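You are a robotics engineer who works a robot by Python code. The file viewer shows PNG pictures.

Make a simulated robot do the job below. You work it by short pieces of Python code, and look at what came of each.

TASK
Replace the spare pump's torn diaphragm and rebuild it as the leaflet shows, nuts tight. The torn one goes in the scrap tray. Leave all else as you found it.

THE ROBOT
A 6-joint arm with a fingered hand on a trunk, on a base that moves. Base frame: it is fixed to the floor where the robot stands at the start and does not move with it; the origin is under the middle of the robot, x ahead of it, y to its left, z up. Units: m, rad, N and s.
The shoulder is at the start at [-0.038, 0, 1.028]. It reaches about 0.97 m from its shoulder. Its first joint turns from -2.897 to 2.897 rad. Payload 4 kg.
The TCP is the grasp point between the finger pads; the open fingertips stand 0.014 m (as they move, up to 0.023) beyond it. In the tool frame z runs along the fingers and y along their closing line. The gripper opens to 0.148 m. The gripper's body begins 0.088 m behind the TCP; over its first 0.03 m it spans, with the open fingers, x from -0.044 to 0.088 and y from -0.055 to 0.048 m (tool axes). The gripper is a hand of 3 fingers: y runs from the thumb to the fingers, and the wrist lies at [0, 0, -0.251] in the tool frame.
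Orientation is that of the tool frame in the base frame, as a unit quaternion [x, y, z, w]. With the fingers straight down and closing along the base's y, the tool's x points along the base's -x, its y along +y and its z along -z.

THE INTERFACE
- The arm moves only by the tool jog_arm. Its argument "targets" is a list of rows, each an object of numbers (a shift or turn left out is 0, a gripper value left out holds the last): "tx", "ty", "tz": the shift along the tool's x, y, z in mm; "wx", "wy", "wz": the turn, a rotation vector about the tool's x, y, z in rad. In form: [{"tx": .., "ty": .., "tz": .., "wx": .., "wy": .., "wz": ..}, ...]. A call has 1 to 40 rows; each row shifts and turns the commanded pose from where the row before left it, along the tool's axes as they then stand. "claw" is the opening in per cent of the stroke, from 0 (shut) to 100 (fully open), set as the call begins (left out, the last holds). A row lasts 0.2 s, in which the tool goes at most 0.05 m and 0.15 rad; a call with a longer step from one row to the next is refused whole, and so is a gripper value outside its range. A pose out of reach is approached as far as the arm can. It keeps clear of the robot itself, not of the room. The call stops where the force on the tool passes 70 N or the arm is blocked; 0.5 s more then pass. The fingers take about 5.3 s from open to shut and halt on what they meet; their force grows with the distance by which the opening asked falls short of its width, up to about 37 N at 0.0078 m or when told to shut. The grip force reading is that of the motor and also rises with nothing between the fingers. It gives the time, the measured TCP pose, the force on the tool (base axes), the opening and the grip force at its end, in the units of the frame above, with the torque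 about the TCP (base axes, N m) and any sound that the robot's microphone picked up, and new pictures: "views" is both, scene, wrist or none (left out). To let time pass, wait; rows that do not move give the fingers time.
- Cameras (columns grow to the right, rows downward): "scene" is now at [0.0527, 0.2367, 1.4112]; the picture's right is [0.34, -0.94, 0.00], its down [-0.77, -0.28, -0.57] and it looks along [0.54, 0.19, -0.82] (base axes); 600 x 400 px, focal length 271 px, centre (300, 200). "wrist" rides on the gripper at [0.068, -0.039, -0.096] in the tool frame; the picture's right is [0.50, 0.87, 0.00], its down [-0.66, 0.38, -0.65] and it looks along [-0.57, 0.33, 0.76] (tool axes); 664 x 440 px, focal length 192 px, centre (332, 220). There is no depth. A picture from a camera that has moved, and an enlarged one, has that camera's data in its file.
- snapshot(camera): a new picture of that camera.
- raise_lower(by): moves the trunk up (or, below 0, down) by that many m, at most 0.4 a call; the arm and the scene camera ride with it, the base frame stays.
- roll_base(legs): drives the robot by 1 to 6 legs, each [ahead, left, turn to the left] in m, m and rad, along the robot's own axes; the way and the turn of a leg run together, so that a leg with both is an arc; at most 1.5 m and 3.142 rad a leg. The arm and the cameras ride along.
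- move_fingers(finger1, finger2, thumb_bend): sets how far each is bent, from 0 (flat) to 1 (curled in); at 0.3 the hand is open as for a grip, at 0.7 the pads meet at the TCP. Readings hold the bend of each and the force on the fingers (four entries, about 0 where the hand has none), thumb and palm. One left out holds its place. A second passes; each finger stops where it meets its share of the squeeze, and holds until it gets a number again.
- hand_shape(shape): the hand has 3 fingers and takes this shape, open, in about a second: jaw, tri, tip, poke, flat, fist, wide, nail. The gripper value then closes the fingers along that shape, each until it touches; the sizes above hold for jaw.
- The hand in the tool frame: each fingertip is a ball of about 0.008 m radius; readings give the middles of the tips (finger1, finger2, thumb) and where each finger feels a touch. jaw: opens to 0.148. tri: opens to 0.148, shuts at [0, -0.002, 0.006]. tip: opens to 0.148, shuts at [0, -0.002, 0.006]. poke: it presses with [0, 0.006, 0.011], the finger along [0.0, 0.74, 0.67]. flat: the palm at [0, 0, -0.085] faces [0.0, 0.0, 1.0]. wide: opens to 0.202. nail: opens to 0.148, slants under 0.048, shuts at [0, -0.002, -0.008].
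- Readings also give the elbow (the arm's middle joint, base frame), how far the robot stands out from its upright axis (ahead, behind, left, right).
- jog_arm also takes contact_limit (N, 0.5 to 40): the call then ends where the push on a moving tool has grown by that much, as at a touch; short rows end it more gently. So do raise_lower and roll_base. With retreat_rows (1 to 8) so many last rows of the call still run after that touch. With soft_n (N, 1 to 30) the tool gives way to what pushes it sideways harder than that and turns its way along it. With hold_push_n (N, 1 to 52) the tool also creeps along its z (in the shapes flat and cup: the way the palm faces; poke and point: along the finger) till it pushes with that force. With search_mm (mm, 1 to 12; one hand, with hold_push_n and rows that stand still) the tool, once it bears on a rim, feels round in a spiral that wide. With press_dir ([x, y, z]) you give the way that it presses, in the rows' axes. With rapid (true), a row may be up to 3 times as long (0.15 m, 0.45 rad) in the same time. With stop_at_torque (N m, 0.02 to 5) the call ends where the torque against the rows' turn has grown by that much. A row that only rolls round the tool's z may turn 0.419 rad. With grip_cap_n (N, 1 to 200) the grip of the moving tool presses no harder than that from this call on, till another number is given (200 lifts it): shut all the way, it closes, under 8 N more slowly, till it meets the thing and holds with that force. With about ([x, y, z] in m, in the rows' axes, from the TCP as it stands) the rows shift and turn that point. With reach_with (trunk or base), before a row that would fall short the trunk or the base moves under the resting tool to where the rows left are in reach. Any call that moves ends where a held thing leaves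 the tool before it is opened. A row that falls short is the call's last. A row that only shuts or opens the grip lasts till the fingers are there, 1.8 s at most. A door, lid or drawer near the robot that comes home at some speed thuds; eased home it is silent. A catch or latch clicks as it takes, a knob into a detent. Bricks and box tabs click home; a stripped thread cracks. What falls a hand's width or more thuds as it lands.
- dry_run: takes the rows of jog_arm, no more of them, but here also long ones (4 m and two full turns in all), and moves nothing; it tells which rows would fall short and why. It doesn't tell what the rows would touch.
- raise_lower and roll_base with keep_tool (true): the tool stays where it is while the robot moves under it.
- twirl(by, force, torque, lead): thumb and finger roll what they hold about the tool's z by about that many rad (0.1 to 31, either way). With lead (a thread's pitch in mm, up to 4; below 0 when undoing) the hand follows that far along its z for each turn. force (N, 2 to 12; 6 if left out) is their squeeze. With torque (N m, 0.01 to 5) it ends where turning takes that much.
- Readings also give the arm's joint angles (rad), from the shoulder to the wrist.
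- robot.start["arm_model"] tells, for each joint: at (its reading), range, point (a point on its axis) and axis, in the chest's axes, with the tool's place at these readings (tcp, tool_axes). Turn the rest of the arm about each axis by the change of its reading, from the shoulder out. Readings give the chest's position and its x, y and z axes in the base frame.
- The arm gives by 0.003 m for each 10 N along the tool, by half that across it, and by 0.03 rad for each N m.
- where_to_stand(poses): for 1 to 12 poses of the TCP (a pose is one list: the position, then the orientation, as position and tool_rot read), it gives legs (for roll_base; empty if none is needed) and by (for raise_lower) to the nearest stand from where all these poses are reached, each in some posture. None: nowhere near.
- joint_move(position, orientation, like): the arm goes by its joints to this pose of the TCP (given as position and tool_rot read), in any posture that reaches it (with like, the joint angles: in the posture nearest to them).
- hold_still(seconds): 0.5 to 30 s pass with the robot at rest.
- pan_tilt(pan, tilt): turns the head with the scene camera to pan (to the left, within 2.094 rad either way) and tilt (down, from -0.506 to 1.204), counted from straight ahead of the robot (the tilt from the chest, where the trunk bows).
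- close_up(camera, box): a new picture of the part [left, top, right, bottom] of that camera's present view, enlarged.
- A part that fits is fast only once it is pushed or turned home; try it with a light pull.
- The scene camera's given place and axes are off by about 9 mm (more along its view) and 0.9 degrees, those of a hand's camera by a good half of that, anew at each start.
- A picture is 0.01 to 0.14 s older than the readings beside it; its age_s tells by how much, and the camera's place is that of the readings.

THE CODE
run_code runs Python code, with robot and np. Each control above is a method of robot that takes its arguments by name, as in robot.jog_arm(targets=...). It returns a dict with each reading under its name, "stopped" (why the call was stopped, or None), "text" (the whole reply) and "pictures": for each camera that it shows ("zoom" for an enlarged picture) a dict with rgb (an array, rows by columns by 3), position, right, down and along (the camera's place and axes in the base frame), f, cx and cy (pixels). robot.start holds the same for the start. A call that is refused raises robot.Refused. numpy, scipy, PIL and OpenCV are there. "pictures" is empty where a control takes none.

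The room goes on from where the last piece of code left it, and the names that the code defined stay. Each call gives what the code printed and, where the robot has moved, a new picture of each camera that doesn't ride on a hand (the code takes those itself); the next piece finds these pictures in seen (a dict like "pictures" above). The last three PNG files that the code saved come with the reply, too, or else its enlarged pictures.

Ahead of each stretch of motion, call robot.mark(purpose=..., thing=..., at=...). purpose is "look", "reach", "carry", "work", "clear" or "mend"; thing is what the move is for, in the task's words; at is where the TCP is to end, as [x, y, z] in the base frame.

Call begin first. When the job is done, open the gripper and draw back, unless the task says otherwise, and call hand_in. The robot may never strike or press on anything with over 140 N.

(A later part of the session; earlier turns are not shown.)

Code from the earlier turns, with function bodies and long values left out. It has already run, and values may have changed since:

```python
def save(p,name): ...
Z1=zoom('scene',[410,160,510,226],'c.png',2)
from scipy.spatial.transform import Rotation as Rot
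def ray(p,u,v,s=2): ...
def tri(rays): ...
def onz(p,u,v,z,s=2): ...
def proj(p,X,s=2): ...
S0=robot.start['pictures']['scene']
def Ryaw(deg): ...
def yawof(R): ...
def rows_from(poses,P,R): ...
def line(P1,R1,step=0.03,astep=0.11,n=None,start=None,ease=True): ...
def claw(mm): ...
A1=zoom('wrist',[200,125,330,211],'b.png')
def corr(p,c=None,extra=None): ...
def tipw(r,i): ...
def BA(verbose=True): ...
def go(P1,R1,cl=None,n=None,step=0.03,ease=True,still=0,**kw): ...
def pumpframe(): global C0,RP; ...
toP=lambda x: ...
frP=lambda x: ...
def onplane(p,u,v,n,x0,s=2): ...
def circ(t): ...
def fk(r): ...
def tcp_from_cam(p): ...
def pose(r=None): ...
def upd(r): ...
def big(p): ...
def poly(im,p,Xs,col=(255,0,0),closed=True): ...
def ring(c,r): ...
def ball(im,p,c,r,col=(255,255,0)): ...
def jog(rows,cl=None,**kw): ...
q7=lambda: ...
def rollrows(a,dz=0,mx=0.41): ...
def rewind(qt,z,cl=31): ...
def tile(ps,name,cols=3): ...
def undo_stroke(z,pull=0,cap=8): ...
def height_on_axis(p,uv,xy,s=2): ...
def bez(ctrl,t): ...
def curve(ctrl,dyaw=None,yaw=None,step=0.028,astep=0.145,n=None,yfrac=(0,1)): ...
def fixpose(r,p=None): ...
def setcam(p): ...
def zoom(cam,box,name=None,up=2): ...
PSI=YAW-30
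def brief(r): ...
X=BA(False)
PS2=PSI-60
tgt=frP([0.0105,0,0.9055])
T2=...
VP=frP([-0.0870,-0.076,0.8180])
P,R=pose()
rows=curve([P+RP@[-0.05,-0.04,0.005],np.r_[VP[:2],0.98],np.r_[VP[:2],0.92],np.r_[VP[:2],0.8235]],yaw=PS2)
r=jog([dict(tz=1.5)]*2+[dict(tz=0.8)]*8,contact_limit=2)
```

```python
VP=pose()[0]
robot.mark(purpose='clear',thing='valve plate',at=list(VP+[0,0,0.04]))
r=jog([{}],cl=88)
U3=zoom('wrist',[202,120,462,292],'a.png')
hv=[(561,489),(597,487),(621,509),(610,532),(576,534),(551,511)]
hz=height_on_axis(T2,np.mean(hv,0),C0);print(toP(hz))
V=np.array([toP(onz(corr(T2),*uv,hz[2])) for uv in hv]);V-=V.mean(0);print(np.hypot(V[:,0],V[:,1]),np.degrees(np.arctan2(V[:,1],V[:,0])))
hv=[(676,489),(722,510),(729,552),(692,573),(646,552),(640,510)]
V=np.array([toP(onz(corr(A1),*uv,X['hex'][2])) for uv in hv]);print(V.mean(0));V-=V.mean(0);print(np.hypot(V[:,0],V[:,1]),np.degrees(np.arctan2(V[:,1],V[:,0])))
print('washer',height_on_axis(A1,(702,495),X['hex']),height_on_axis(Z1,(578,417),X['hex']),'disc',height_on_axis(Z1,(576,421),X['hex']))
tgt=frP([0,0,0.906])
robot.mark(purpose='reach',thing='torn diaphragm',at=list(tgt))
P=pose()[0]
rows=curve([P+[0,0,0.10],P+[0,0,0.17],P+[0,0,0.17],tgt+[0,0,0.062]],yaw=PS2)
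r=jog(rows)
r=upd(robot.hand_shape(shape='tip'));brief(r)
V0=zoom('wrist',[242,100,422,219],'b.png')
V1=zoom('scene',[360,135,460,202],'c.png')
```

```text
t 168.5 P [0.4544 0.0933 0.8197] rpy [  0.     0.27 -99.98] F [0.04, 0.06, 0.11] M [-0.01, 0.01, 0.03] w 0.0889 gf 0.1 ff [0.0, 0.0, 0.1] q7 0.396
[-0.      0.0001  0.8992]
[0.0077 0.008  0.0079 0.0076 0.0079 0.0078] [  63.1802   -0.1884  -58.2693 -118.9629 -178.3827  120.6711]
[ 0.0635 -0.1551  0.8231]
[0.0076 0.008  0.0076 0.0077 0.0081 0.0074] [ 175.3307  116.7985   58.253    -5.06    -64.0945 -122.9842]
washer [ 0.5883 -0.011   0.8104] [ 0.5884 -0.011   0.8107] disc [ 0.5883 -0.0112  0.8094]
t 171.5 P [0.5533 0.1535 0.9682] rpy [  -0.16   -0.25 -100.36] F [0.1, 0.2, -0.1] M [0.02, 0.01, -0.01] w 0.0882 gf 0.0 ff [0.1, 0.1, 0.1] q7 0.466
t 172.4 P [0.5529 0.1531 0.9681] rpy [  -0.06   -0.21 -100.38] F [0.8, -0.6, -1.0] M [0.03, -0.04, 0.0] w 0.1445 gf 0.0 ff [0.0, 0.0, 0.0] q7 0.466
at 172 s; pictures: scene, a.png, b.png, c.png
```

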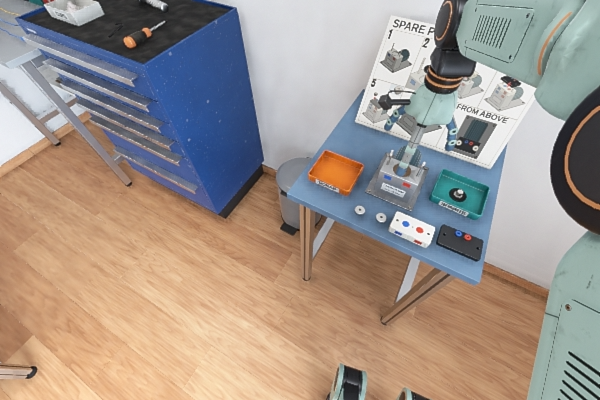

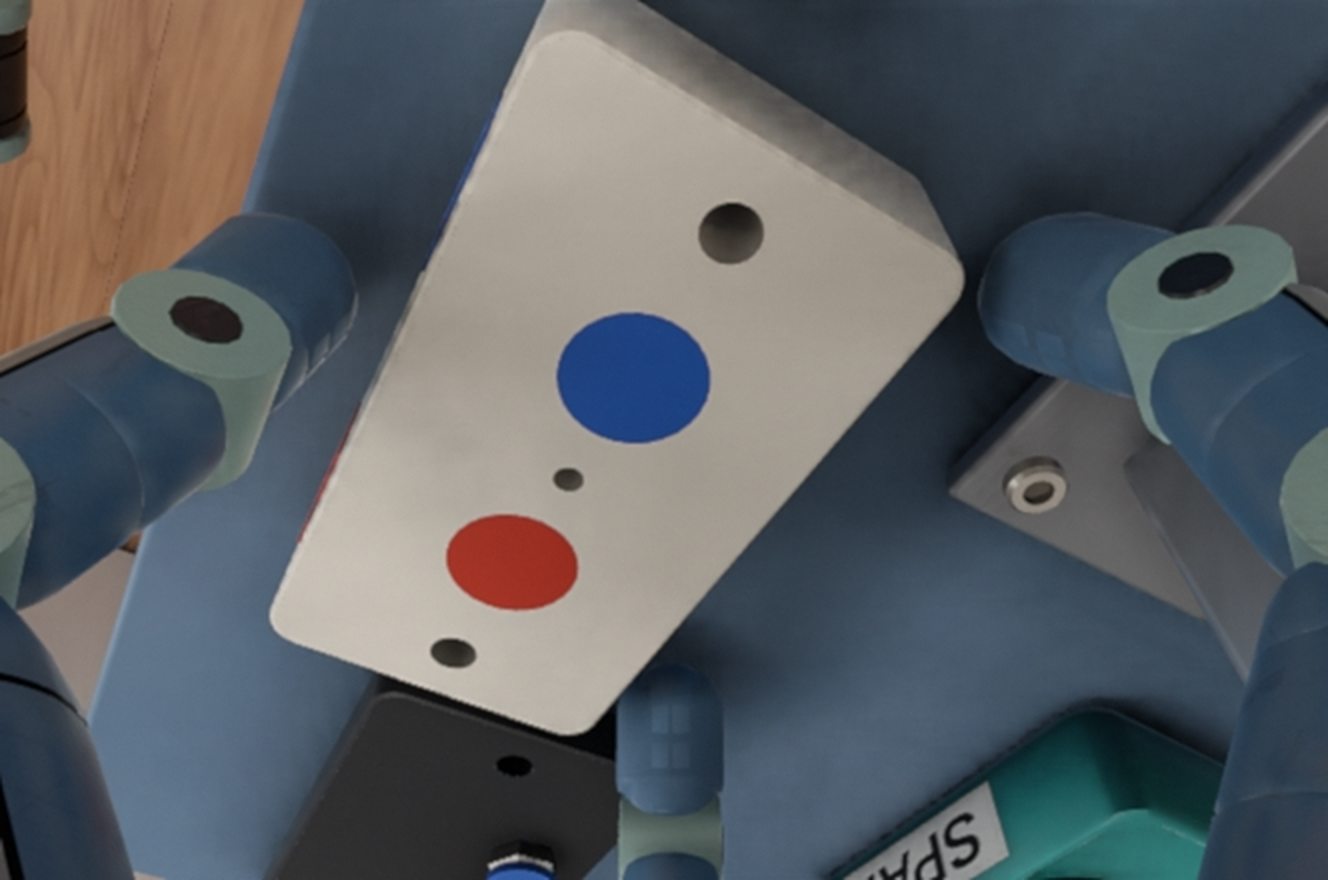

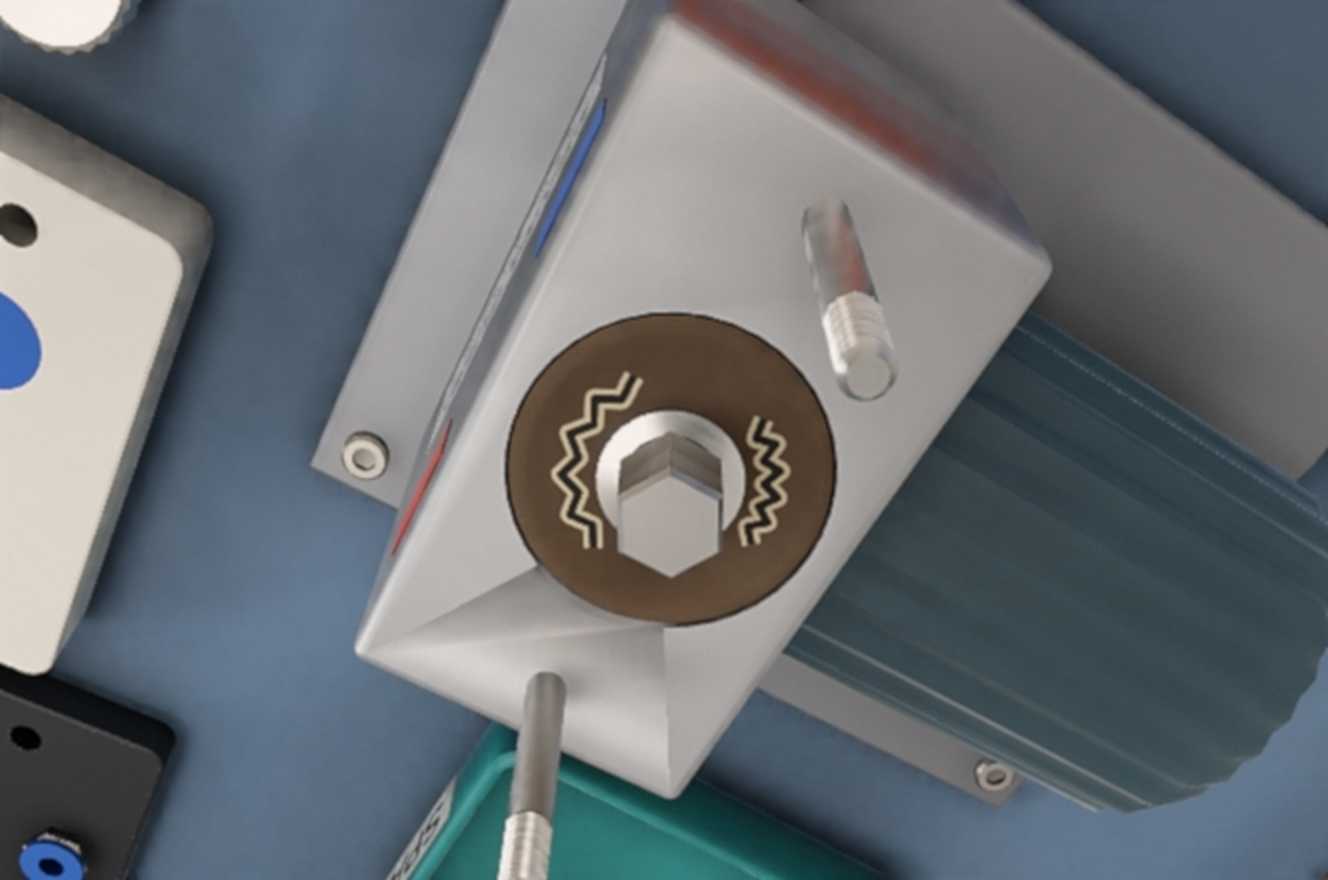

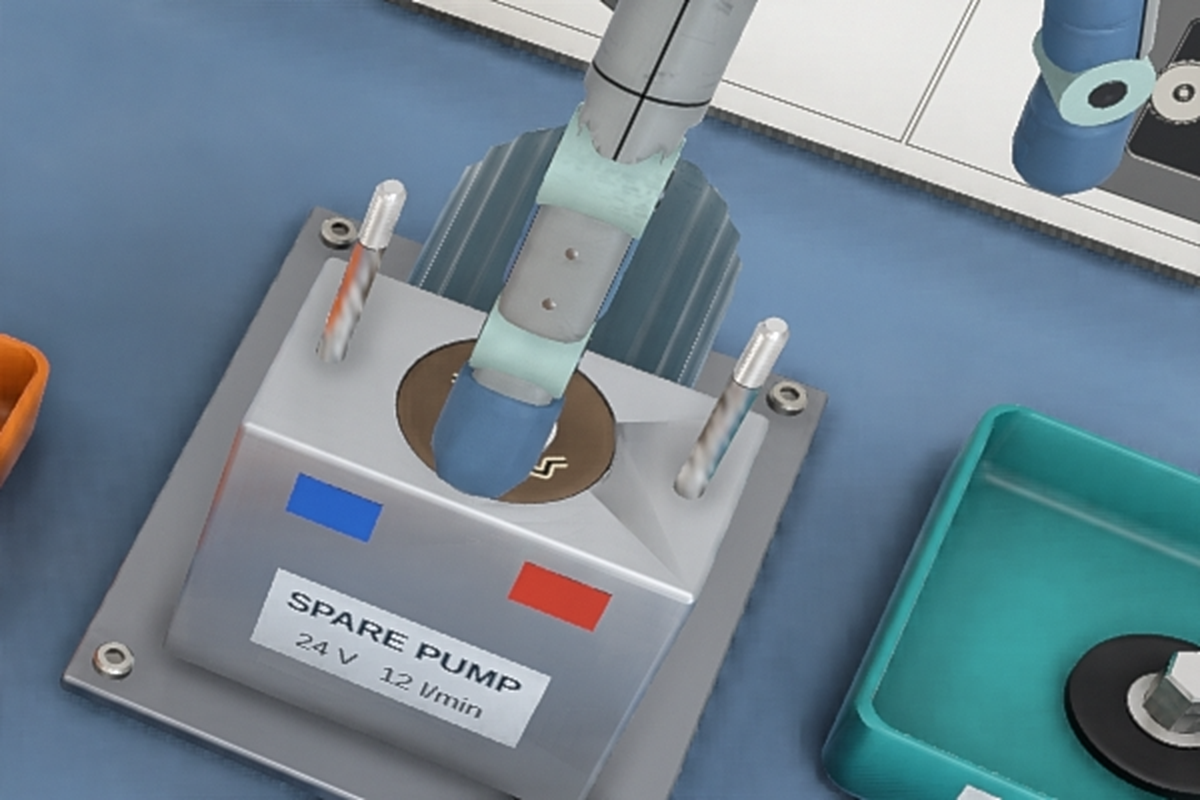

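```python
print(tri([ray(corr(V0),670,524),ray(corr(T2),586,510.3)]))
print('disc',toP(height_on_axis(V0,(671,470),C0)),toP(height_on_axis(T2,(568,549),C0)))
tgt=frP([0,0,0.9020])
r=jog(line(tgt,Ryaw(PS2),n=20),cl=28,contact_limit=3)
Y0=zoom('wrist',[262,160,402,253],'a.png')
if not r['stopped']:
    r=jog([{},{}],cl=0,grip_cap_n=8);print(r['fingertips'])
    Y1=zoom('wrist',[262,160,402,253],'b.png')
    Y2=zoom('scene',[360,135,460,202],'c.png')
```

```text
(array([0.5524, 0.1531, 0.8998]), [np.float64(0.1), np.float64(0.1)])
disc [-0.0003 -0.0002  0.8833] [-0.      0.0002  0.886 ]
t 176.6 P [0.5531 0.1535 0.9025] rpy [ -0.09  -0.24 -99.85] F [0.1, 0.0, 0.1] M [0.0, -0.02, 0.0] w 0.028 gf 0.1 ff [0.0, 0.0, 0.1] q7 0.461
t 178.1 P [0.5531 0.1535 0.9025] rpy [ -0.08  -0.23 -99.86] F [0.01, 0.08, 0.09] M [0.01, -0.03, 0.0] w 0.0079 gf 8.7 ff [7.7, 7.7, 8.1] q7 0.461
     touch: [[0.0053, 0.0026, 0.0059], [-0.0067, 0.0038, 0.0063], [-0.0008, -0.0063, 0.0067]]
[[0.0091, 0.0057, 0.0066], [-0.0107, 0.0057, 0.0063], [-0.0004, -0.0112, 0.0062]]
at 178 s; pictures: scene, a.png, b.png, c.png
```

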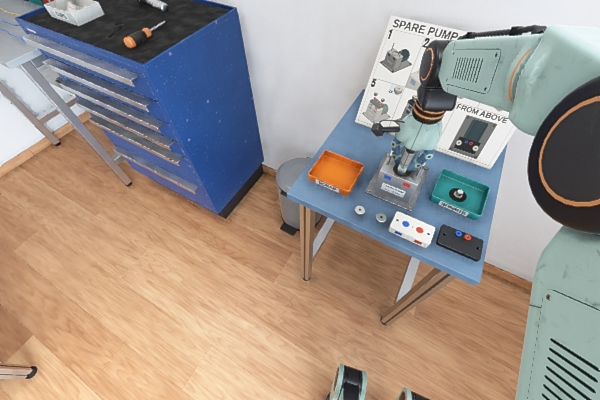

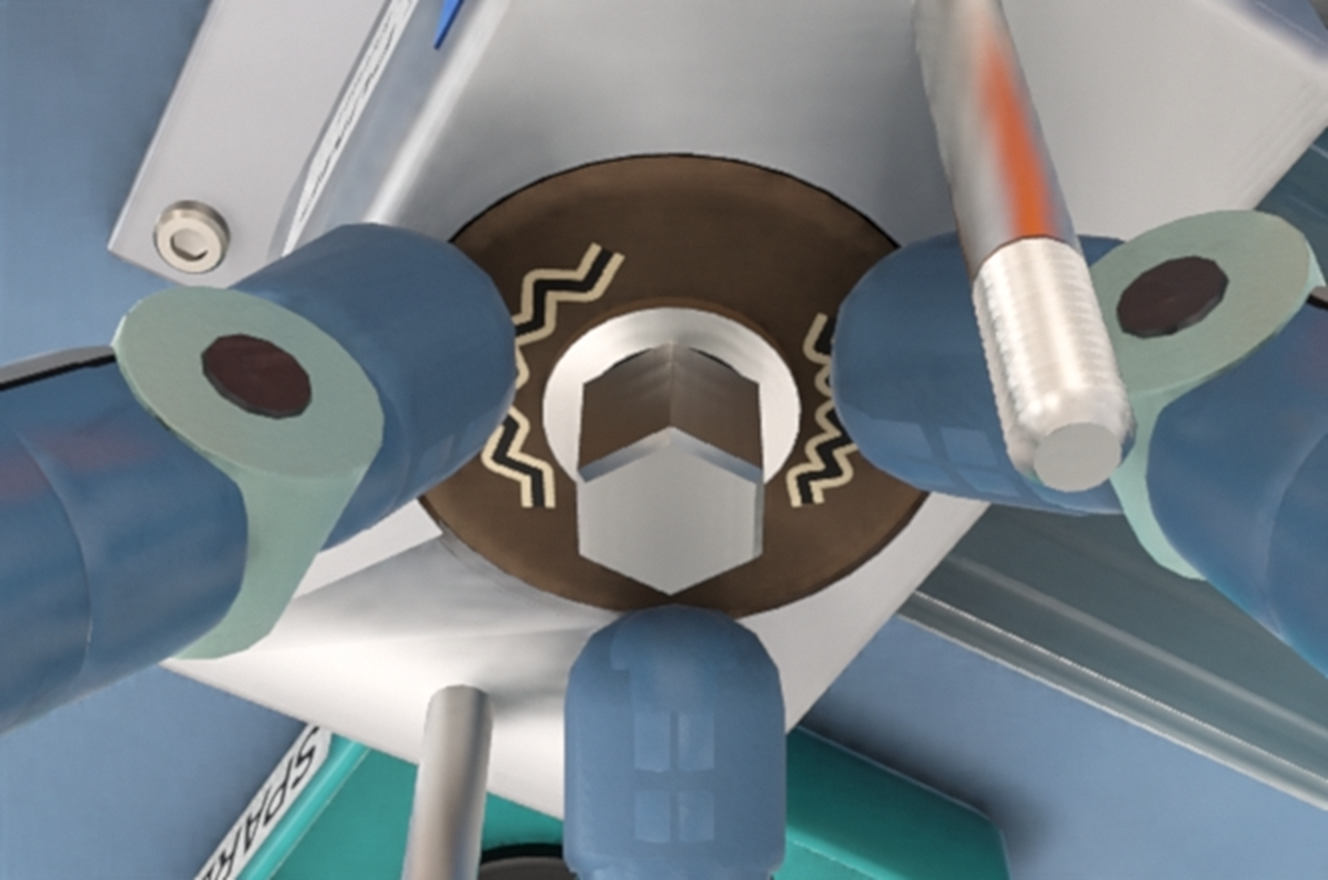

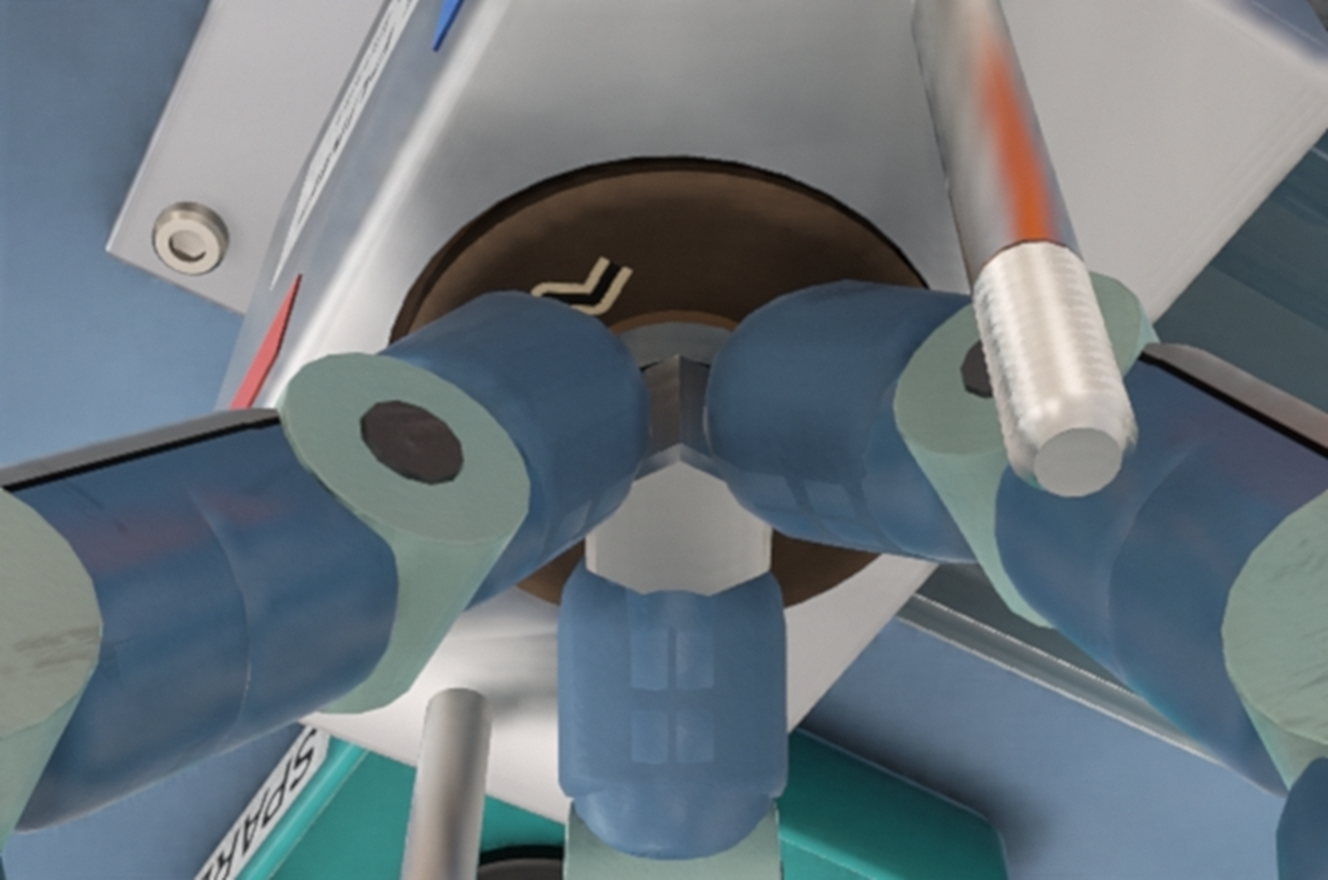

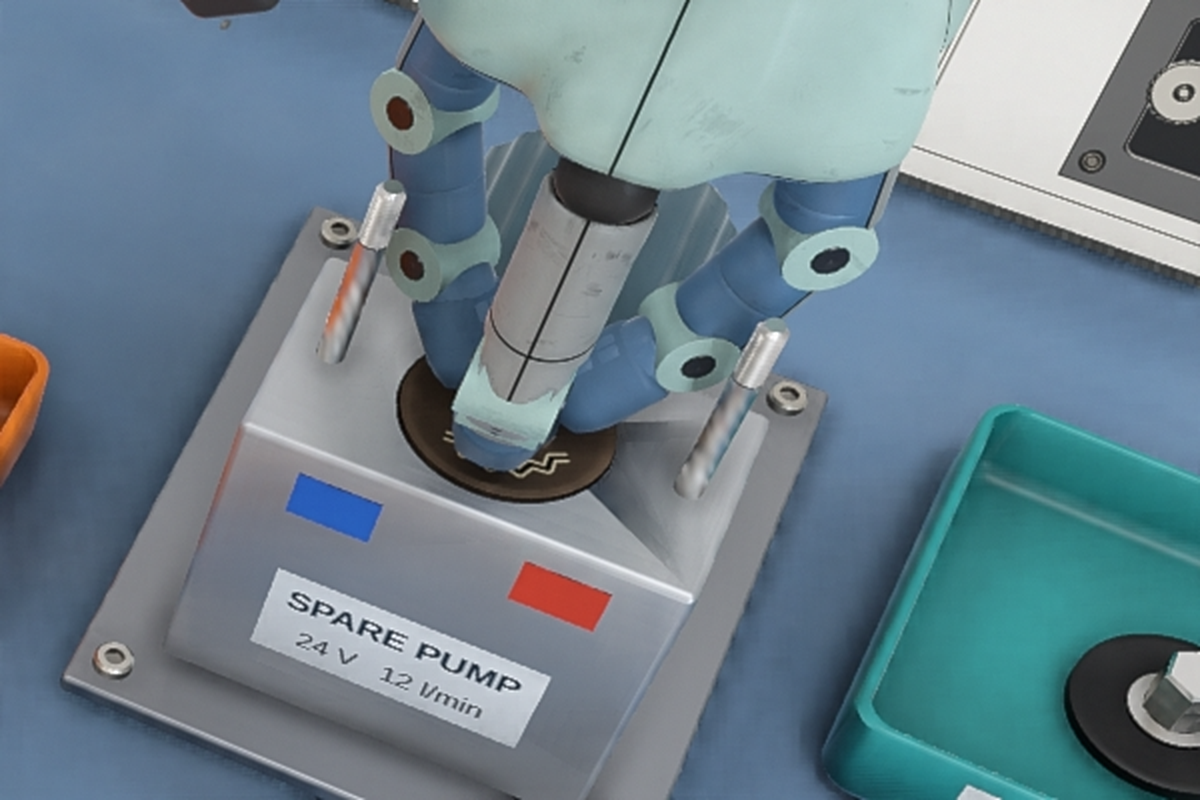

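```python
cs=[toP(onz(corr(S0),*uv,0.828,1)) for uv in [(308,175),(349,192),(364,165),(326,150)]];print(cs)
SC=frP(np.r_[np.mean(cs,0)[:2],0.825])
robot.mark(purpose='carry',thing='torn diaphragm',at=list(SC))
P,R=pose()
r=jog([dict(tz=-2),dict(tz=-4),dict(tz=-5)],contact_limit=5)
AA0=zoom('wrist',[262,140,402,233],'a.png')
if not r['stopped']:
    P,R=pose()
    rows=curve([P+[0,0,0.07],P+[0,0,0.085],P+[0,0,0.10],np.r_[SC[:2],1.01],np.r_[SC[:2],0.96],np.r_[SC[:2],0.833]],yaw=PS2)
    p=P.copy();Rr=R.copy();tr=[]
    for w in rows:
        p=p+Rr@np.array([w['tx'],w['ty'],w['tz']])/1000;Rr=Rr@Rot.from_rotvec([w['wx'],w['wy'],w['wz']]).as_matrix();tr.append(toP(p))
    print(np.array(tr));print(robot.dry_run(targets=rows)['text'])
```

```text
[array([-0.0848,  0.2196,  0.828 ]), array([-0.0832,  0.0981,  0.828 ]), array([0.0236, 0.0995, 0.828 ]), array([0.0244, 0.2191, 0.828 ])]
t 179.2 P [0.5536 0.1532 0.9127] rpy [ -0.06  -0.21 -99.87] F [0.2, 0.5, -0.3] M [-0.03, 0.0, 0.03] w 0.0076 gf 7.9 ff [7.8, 7.5, 8.0] q7 0.459
     touch: [[0.0047, 0.003, 0.0055], [-0.0071, 0.0043, 0.0056], [0.0, -0.0065, 0.0056]]
[[ 0.0006  0.0002  0.9212]
 [ 0.0006  0.0002  0.9342]
 [ 0.0006  0.0005  0.9509]
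 [ 0.0001  0.0029  0.9707]
 [-0.0022  0.015   0.989 ]
 [-0.0067  0.0379  0.9963]
 [-0.0116  0.0636  0.9955]
 [-0.0166  0.0894  0.9891]
 [-0.0212  0.1134  0.9771]
 [-0.025   0.1332  0.9592]
 [-0.0276  0.1467  0.937 ]
 [-0.029   0.154   0.9135]
 [-0.0297  0.1573  0.8911]
 [-0.0299  0.1586  0.8712]
 [-0.03    0.159   0.8544]
 [-0.03    0.1591  0.8415]
 [-0.03    0.1591  0.833 ]]
every row is in reach
fingertips at the last pose, as now bent (base frame): [[0.559, 0.323, 0.827], [0.555, 0.302, 0.826], [0.54, 0.316, 0.826]]
at 179 s; pictures: scene, a.png
```

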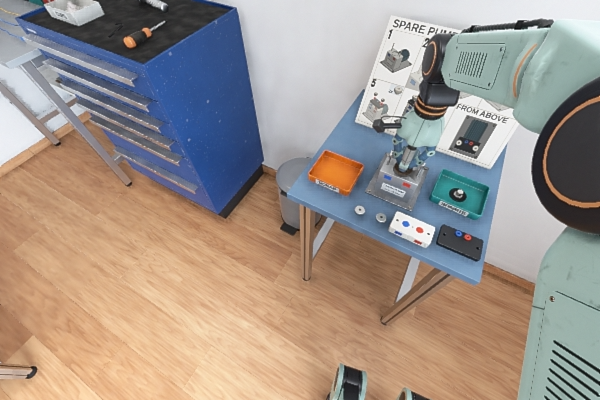

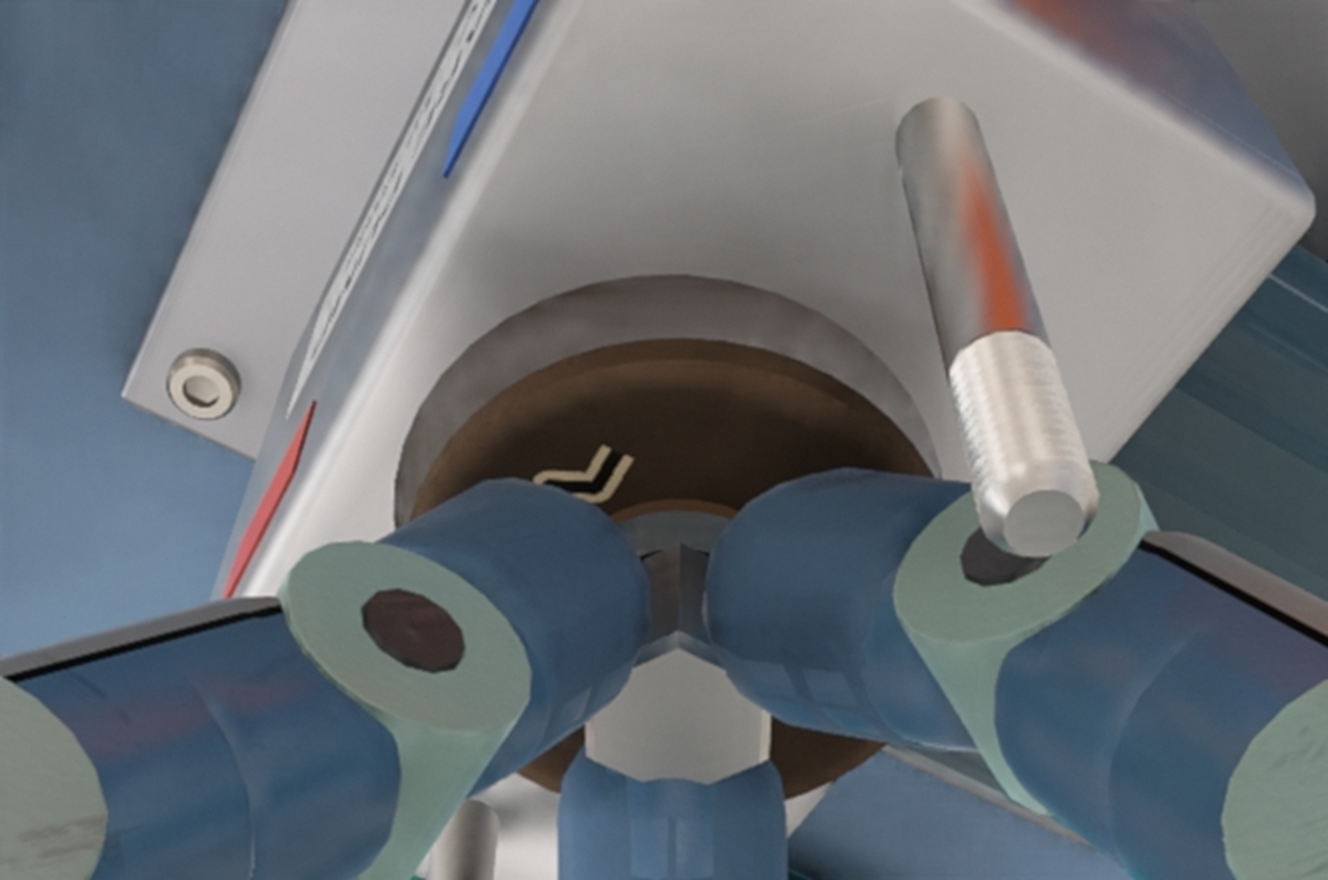

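```python
def trace(rows):
    p,Rr=pose();tr=[]
    for w in rows:
        p=p+Rr@np.array([w['tx'],w['ty'],w['tz']])/1000;Rr=Rr@Rot.from_rotvec([w['wx'],w['wy'],w['wz']]).as_matrix();tr.append(np.r_[toP(p),yawof(Rr)[2]])
    return np.array(tr)
P,R=pose()
rows=curve([P+[0,0,0.06],P+[0,0,0.075],P+[0,0,0.085],np.r_[SC[:2],0.99],np.r_[SC[:2],0.95],np.r_[SC[:2],0.831]],yaw=PS2)
r=jog(rows)
r=jog([dict(tz=1.5)]*2+[dict(tz=0.8)]*9,contact_limit=1.5)
if r['stopped']:
    robot.mark(purpose='clear',thing='torn diaphragm',at=list(pose()[0]+[0,0,0.05]))
    r=jog([{}],cl=28)
AB0=zoom('wrist',[212,110,452,269],'a.png')
AB1=zoom('scene',[360,135,460,202],'b.png')
```

```text
t 182.8 P [0.5505 0.3152 0.8308] rpy [  -0.17   -0.01 -100.09] F [0.2, 0.6, -0.5] M [0.0, -0.01, 0.0] w 0.0076 gf 8.1 ff [7.6, 7.1, 8.1] q7 0.714
     touch: [[0.0062, 0.0028, 0.0054], [-0.0074, 0.0039, 0.006], [-0.0004, -0.0061, 0.0065]]
t 185.1 P [0.5506 0.3152 0.8253] rpy [  -0.13    0.02 -100.08] F [0.4, -0.2, 0.7] M [0.0, 0.03, 0.03] w 0.0076 gf 8.4 ff [7.6, 7.4, 8.2] q7 0.714
     touch: [[0.006, 0.0028, 0.0053], [-0.0069, 0.0037, 0.0063], [0.0001, -0.0067, 0.0063]] | stopped in row 9: the force on the tool changed by as much as was asked; the commanded pose now lies on the row's line, as far along as the tool got
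t 186.4 P [0.5509 0.3152 0.8255] rpy [  -0.09    0.05 -100.08] F [0.01, 0.08, 0.57] M [-0.04, -0.01, 0.02] w 0.0275 gf 0.1 ff [0.1, 0.1, 0.0] q7 0.714
at 186 s; pictures: scene, a.png, b.png
```

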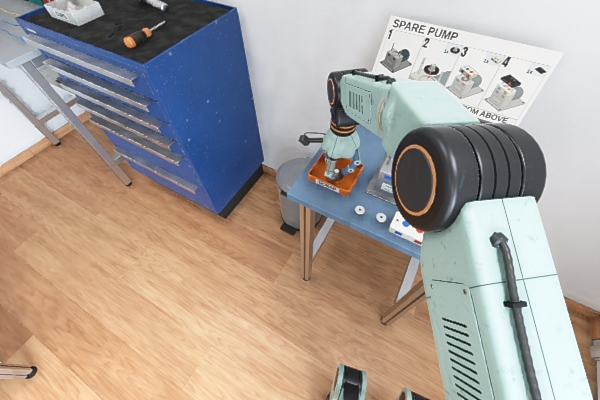

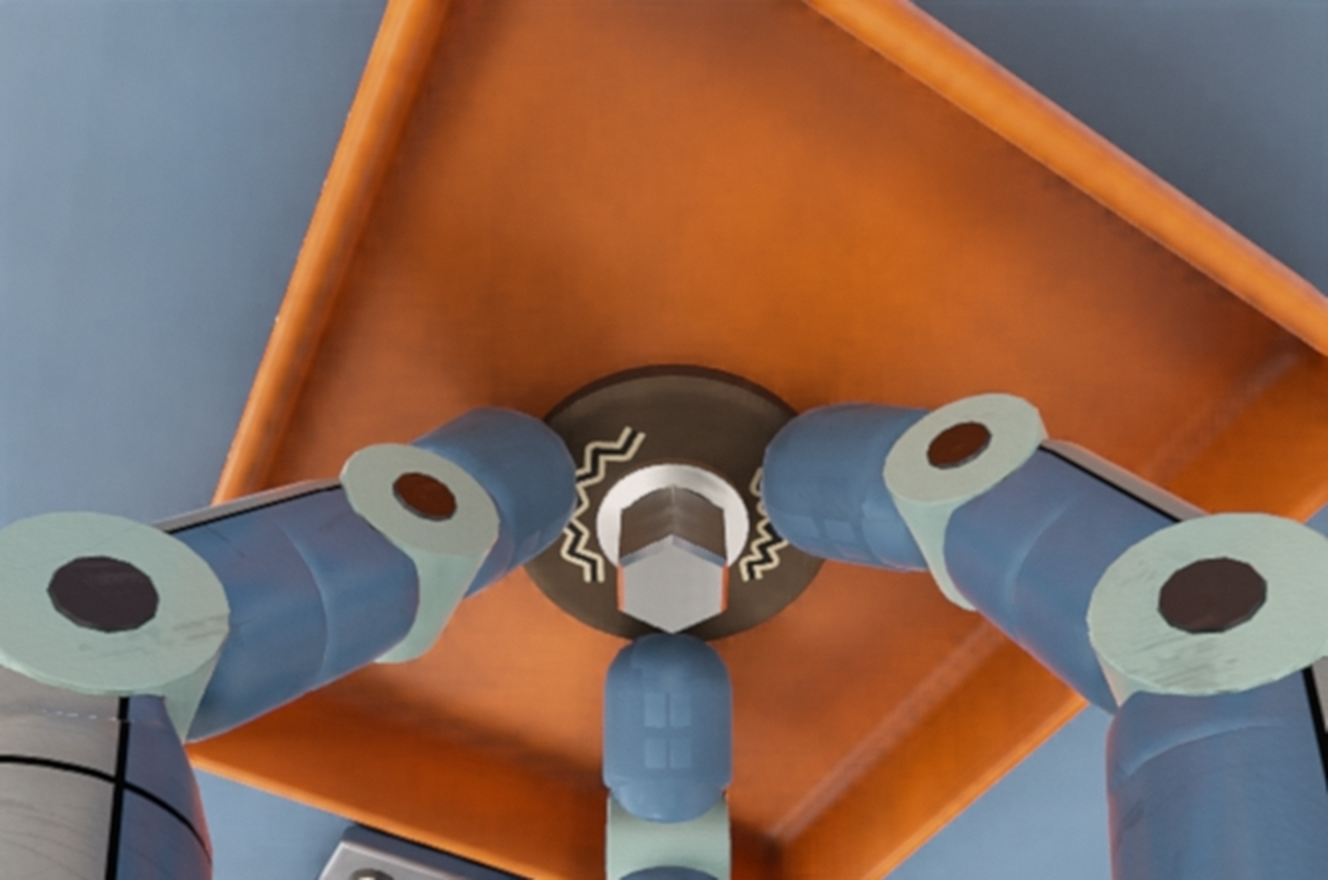

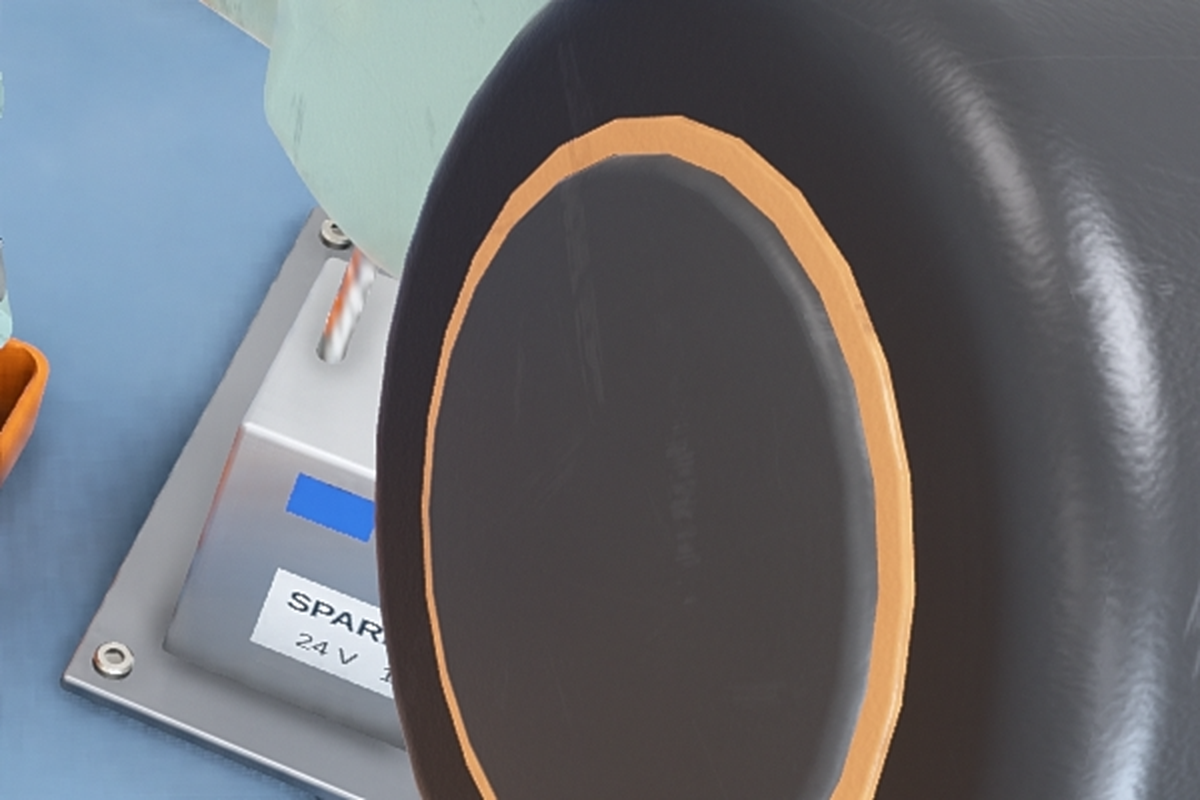

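```python
PS3=PS2+26.2
tgt=np.r_[X['hex'][:2],0.8262]
robot.mark(purpose='reach',thing='new diaphragm',at=list(tgt))
P,R=pose()
rows=curve([P+[0,0,0.10],P+[0,0,0.19],tgt+[0,0,0.19],tgt+[0,0,0.11],tgt+[0,0,0.022]],yaw=PS3,step=0.04,yfrac=(0.15,0.85))
print(trace(rows));d=robot.dry_run(targets=rows);print(d['text'])
tr=trace(rows)
assert tr[np.abs(tr[:,1])<0.075,2].min()>0.958
r=jog(rows)
AC0=zoom('wrist',[262,140,402,233],'a.png')
AC1=zoom('scene',[360,135,500,228],'b.png')
```

```text
[[  -0.0303    0.1593    0.8379 -100.0819]
 [  -0.0301    0.1586    0.8566 -100.0819]
 [  -0.0291    0.1553    0.8806  -99.2664]
 [  -0.0263    0.1458    0.9077  -97.3101]
 [  -0.0206    0.1267    0.9336  -95.1857]
 [  -0.0123    0.0987    0.9542  -92.9306]
 [  -0.0022    0.065     0.9682  -90.5821]
 [   0.0088    0.0282    0.976   -88.1775]
 [   0.0201   -0.0097    0.9782  -85.7543]
 [   0.0313   -0.0472    0.9749  -83.3497]
 [   0.0418   -0.0824    0.9658  -81.0012]
 [   0.051    -0.1133    0.9503  -78.7461]
 [   0.0579   -0.1365    0.9284  -76.6217]
 [   0.0618   -0.1495    0.9029  -74.6655]
 [   0.0632   -0.1542    0.8792  -73.85  ]
 [   0.0635   -0.1552    0.8605  -73.85  ]
 [   0.0635   -0.1553    0.8482  -73.85  ]]
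every row is in reach
fingertips at the last pose, as now bent (base frame): [[0.593, 0.009, 0.84], [0.604, -0.028, 0.84], [0.567, -0.019, 0.84]]
t 190.3 P [ 0.5874 -0.0116  0.8482] rpy [  0.06   0.08 -74.01] F [0.0, 0.3, 1.2] M [0.03, -0.01, -0.02] w 0.0272 gf 0.0 ff [0.0, 0.1, 0.1] q7 -0.304
at 190 s; pictures: scene, a.png, b.png
```

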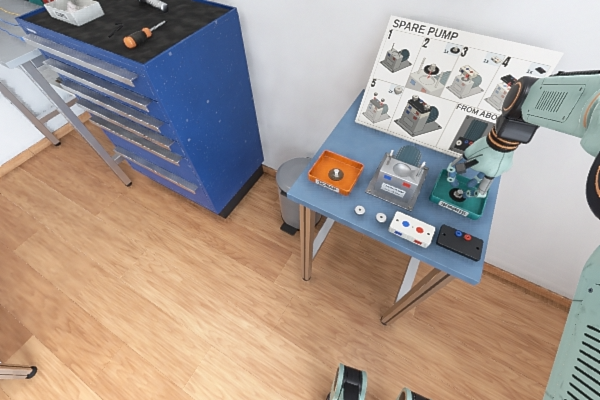

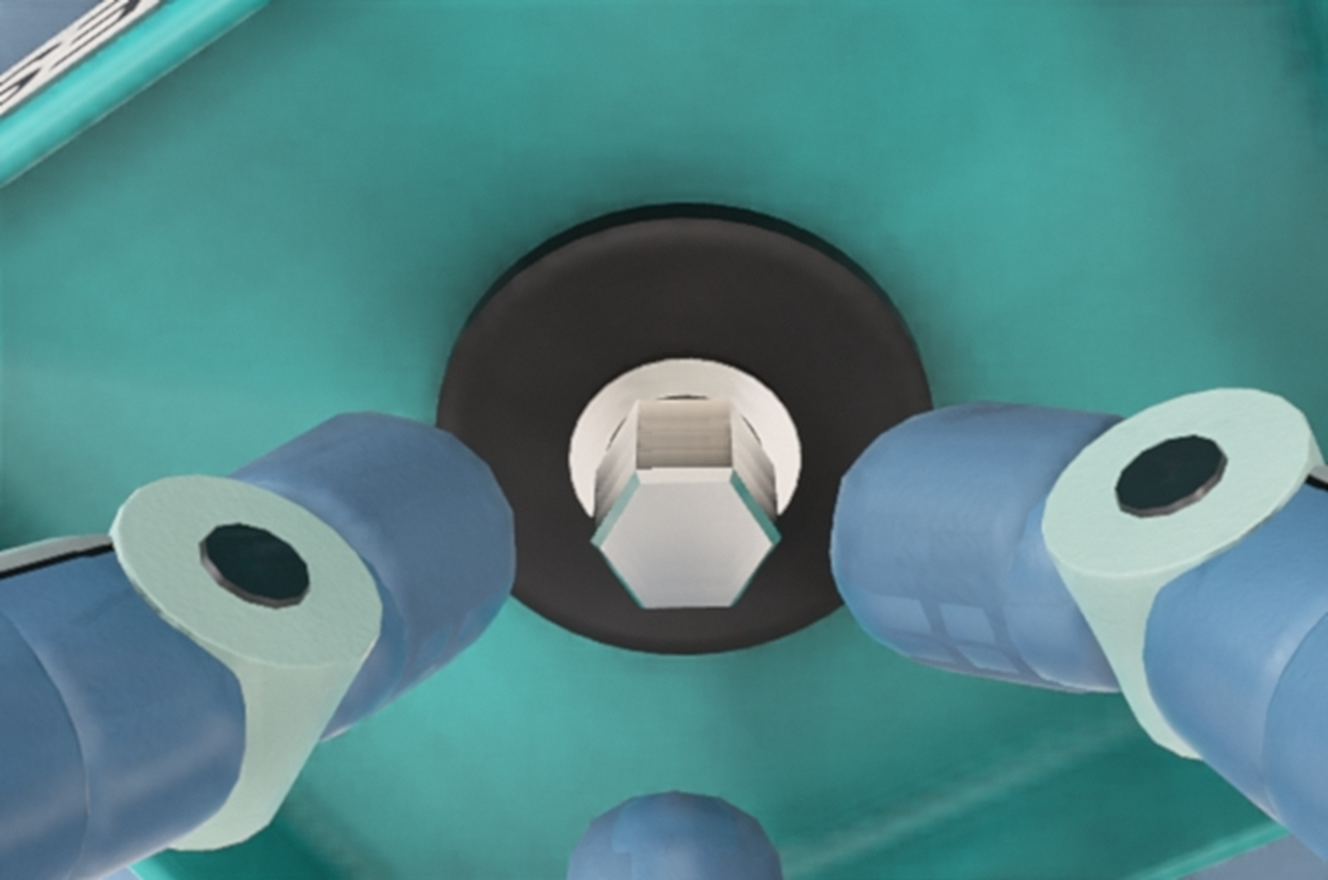

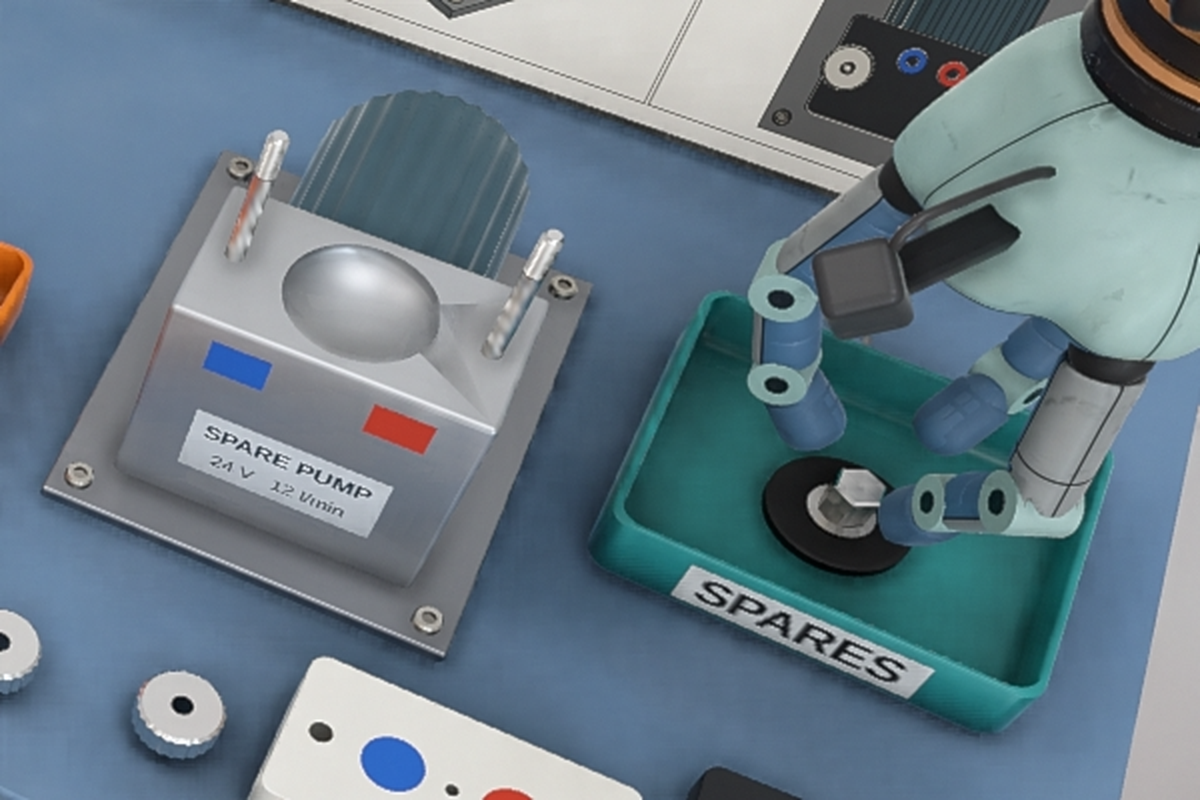

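```python
h=onz(corr(AC0),686,542,0.8232);print(h,X['hex'])
tgt=np.r_[(h[:2]+X['hex'][:2])/2,0.8262]
r=jog(line(tgt,Ryaw(PS3),n=5),contact_limit=3)
assert not r['stopped']
r=jog([{},{}],cl=0,grip_cap_n=8);print(r['fingertips'])
AD0=zoom('wrist',[262,140,402,233],'a.png')
assert min(r['finger forces'][i] for i in (0,1,4))>3
tgt=frP([0,0,0.9025])
robot.mark(purpose='carry',thing='new diaphragm',at=list(tgt))
P,R=pose()
rows=curve([P+[0,0,0.11],P+[0,0,0.17],np.r_[tgt[:2],1.0],np.r_[tgt[:2],0.99],np.r_[tgt[:2],0.975],np.r_[tgt[:2],0.9127]],yaw=PS2,yfrac=(0.2,0.7))
tr=trace(rows);print(tr)
assert tr[(tr[:,1]<-0.005)&(tr[:,1]>-0.075),2].min()>0.962
r=jog(rows)
AD1=zoom('wrist',[262,140,402,233],'b.png')
AD2=zoom('scene',[360,135,460,202],'c.png')
```

```text
[ 0.5886 -0.0114  0.8232] [ 0.5884 -0.0109  0.8231]
t 191.7 P [ 0.5895 -0.0104  0.8246] rpy [  0.03   0.17 -73.97] F [-0.2, 0.2, 0.2] M [-0.04, 0.01, 0.02] w 0.0272 gf 0.1 ff [0.0, 0.0, 0.0] q7 -0.304
t 193.1 P [ 0.5897 -0.0104  0.8247] rpy [  0.08   0.16 -74.02] F [0.15, -0.22, 0.2] M [-0.02, 0.01, 0.04] w 0.0101 gf 8.7 ff [7.8, 8.2, 7.9] q7 -0.302
     touch: [[0.0058, 0.0024, 0.0062], [-0.0067, 0.0034, 0.0062], [-0.001, -0.0078, 0.0061]]
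[[0.0106, 0.0056, 0.0059], [-0.0108, 0.0071, 0.007], [-0.0002, -0.0134, 0.0061]]
[[   0.0647   -0.1545    0.8335  -74.0197]
 [   0.0647   -0.1544    0.8472  -74.0197]
 [   0.0644   -0.1538    0.865   -74.0197]
 [   0.0635   -0.1517    0.886   -76.2479]
 [   0.0614   -0.1465    0.9093  -79.3772]
 [   0.057    -0.136     0.9326  -82.775 ]
 [   0.05     -0.1194    0.953   -86.3192]
 [   0.0411   -0.098     0.9686  -89.8878]
 [   0.031    -0.074     0.979   -93.3588]
 [   0.0207   -0.0493    0.9843  -96.6101]
 [   0.0107   -0.0254    0.9839  -99.5198]
 [   0.0027   -0.0064    0.973  -100.05  ]
 [   0.0003   -0.0007    0.953  -100.05  ]
 [   0.       -0.        0.9352 -100.05  ]
 [   0.       -0.        0.9216 -100.05  ]
 [   0.        0.        0.9127 -100.05  ]]
t 196.6 P [0.5517 0.1525 0.912 ] rpy [  0.1   -0.07 -99.79] F [0.3, 0.3, -0.2] M [-0.01, 0.01, 0.03] w 0.0103 gf 7.5 ff [7.1, 8.4, 8.3] q7 0.459
     touch: [[0.0059, 0.0031, 0.0065], [-0.0071, 0.0044, 0.0057], [-0.0005, -0.0083, 0.0064]]
at 197 s; pictures: scene, a.png, b.png, c.png
```

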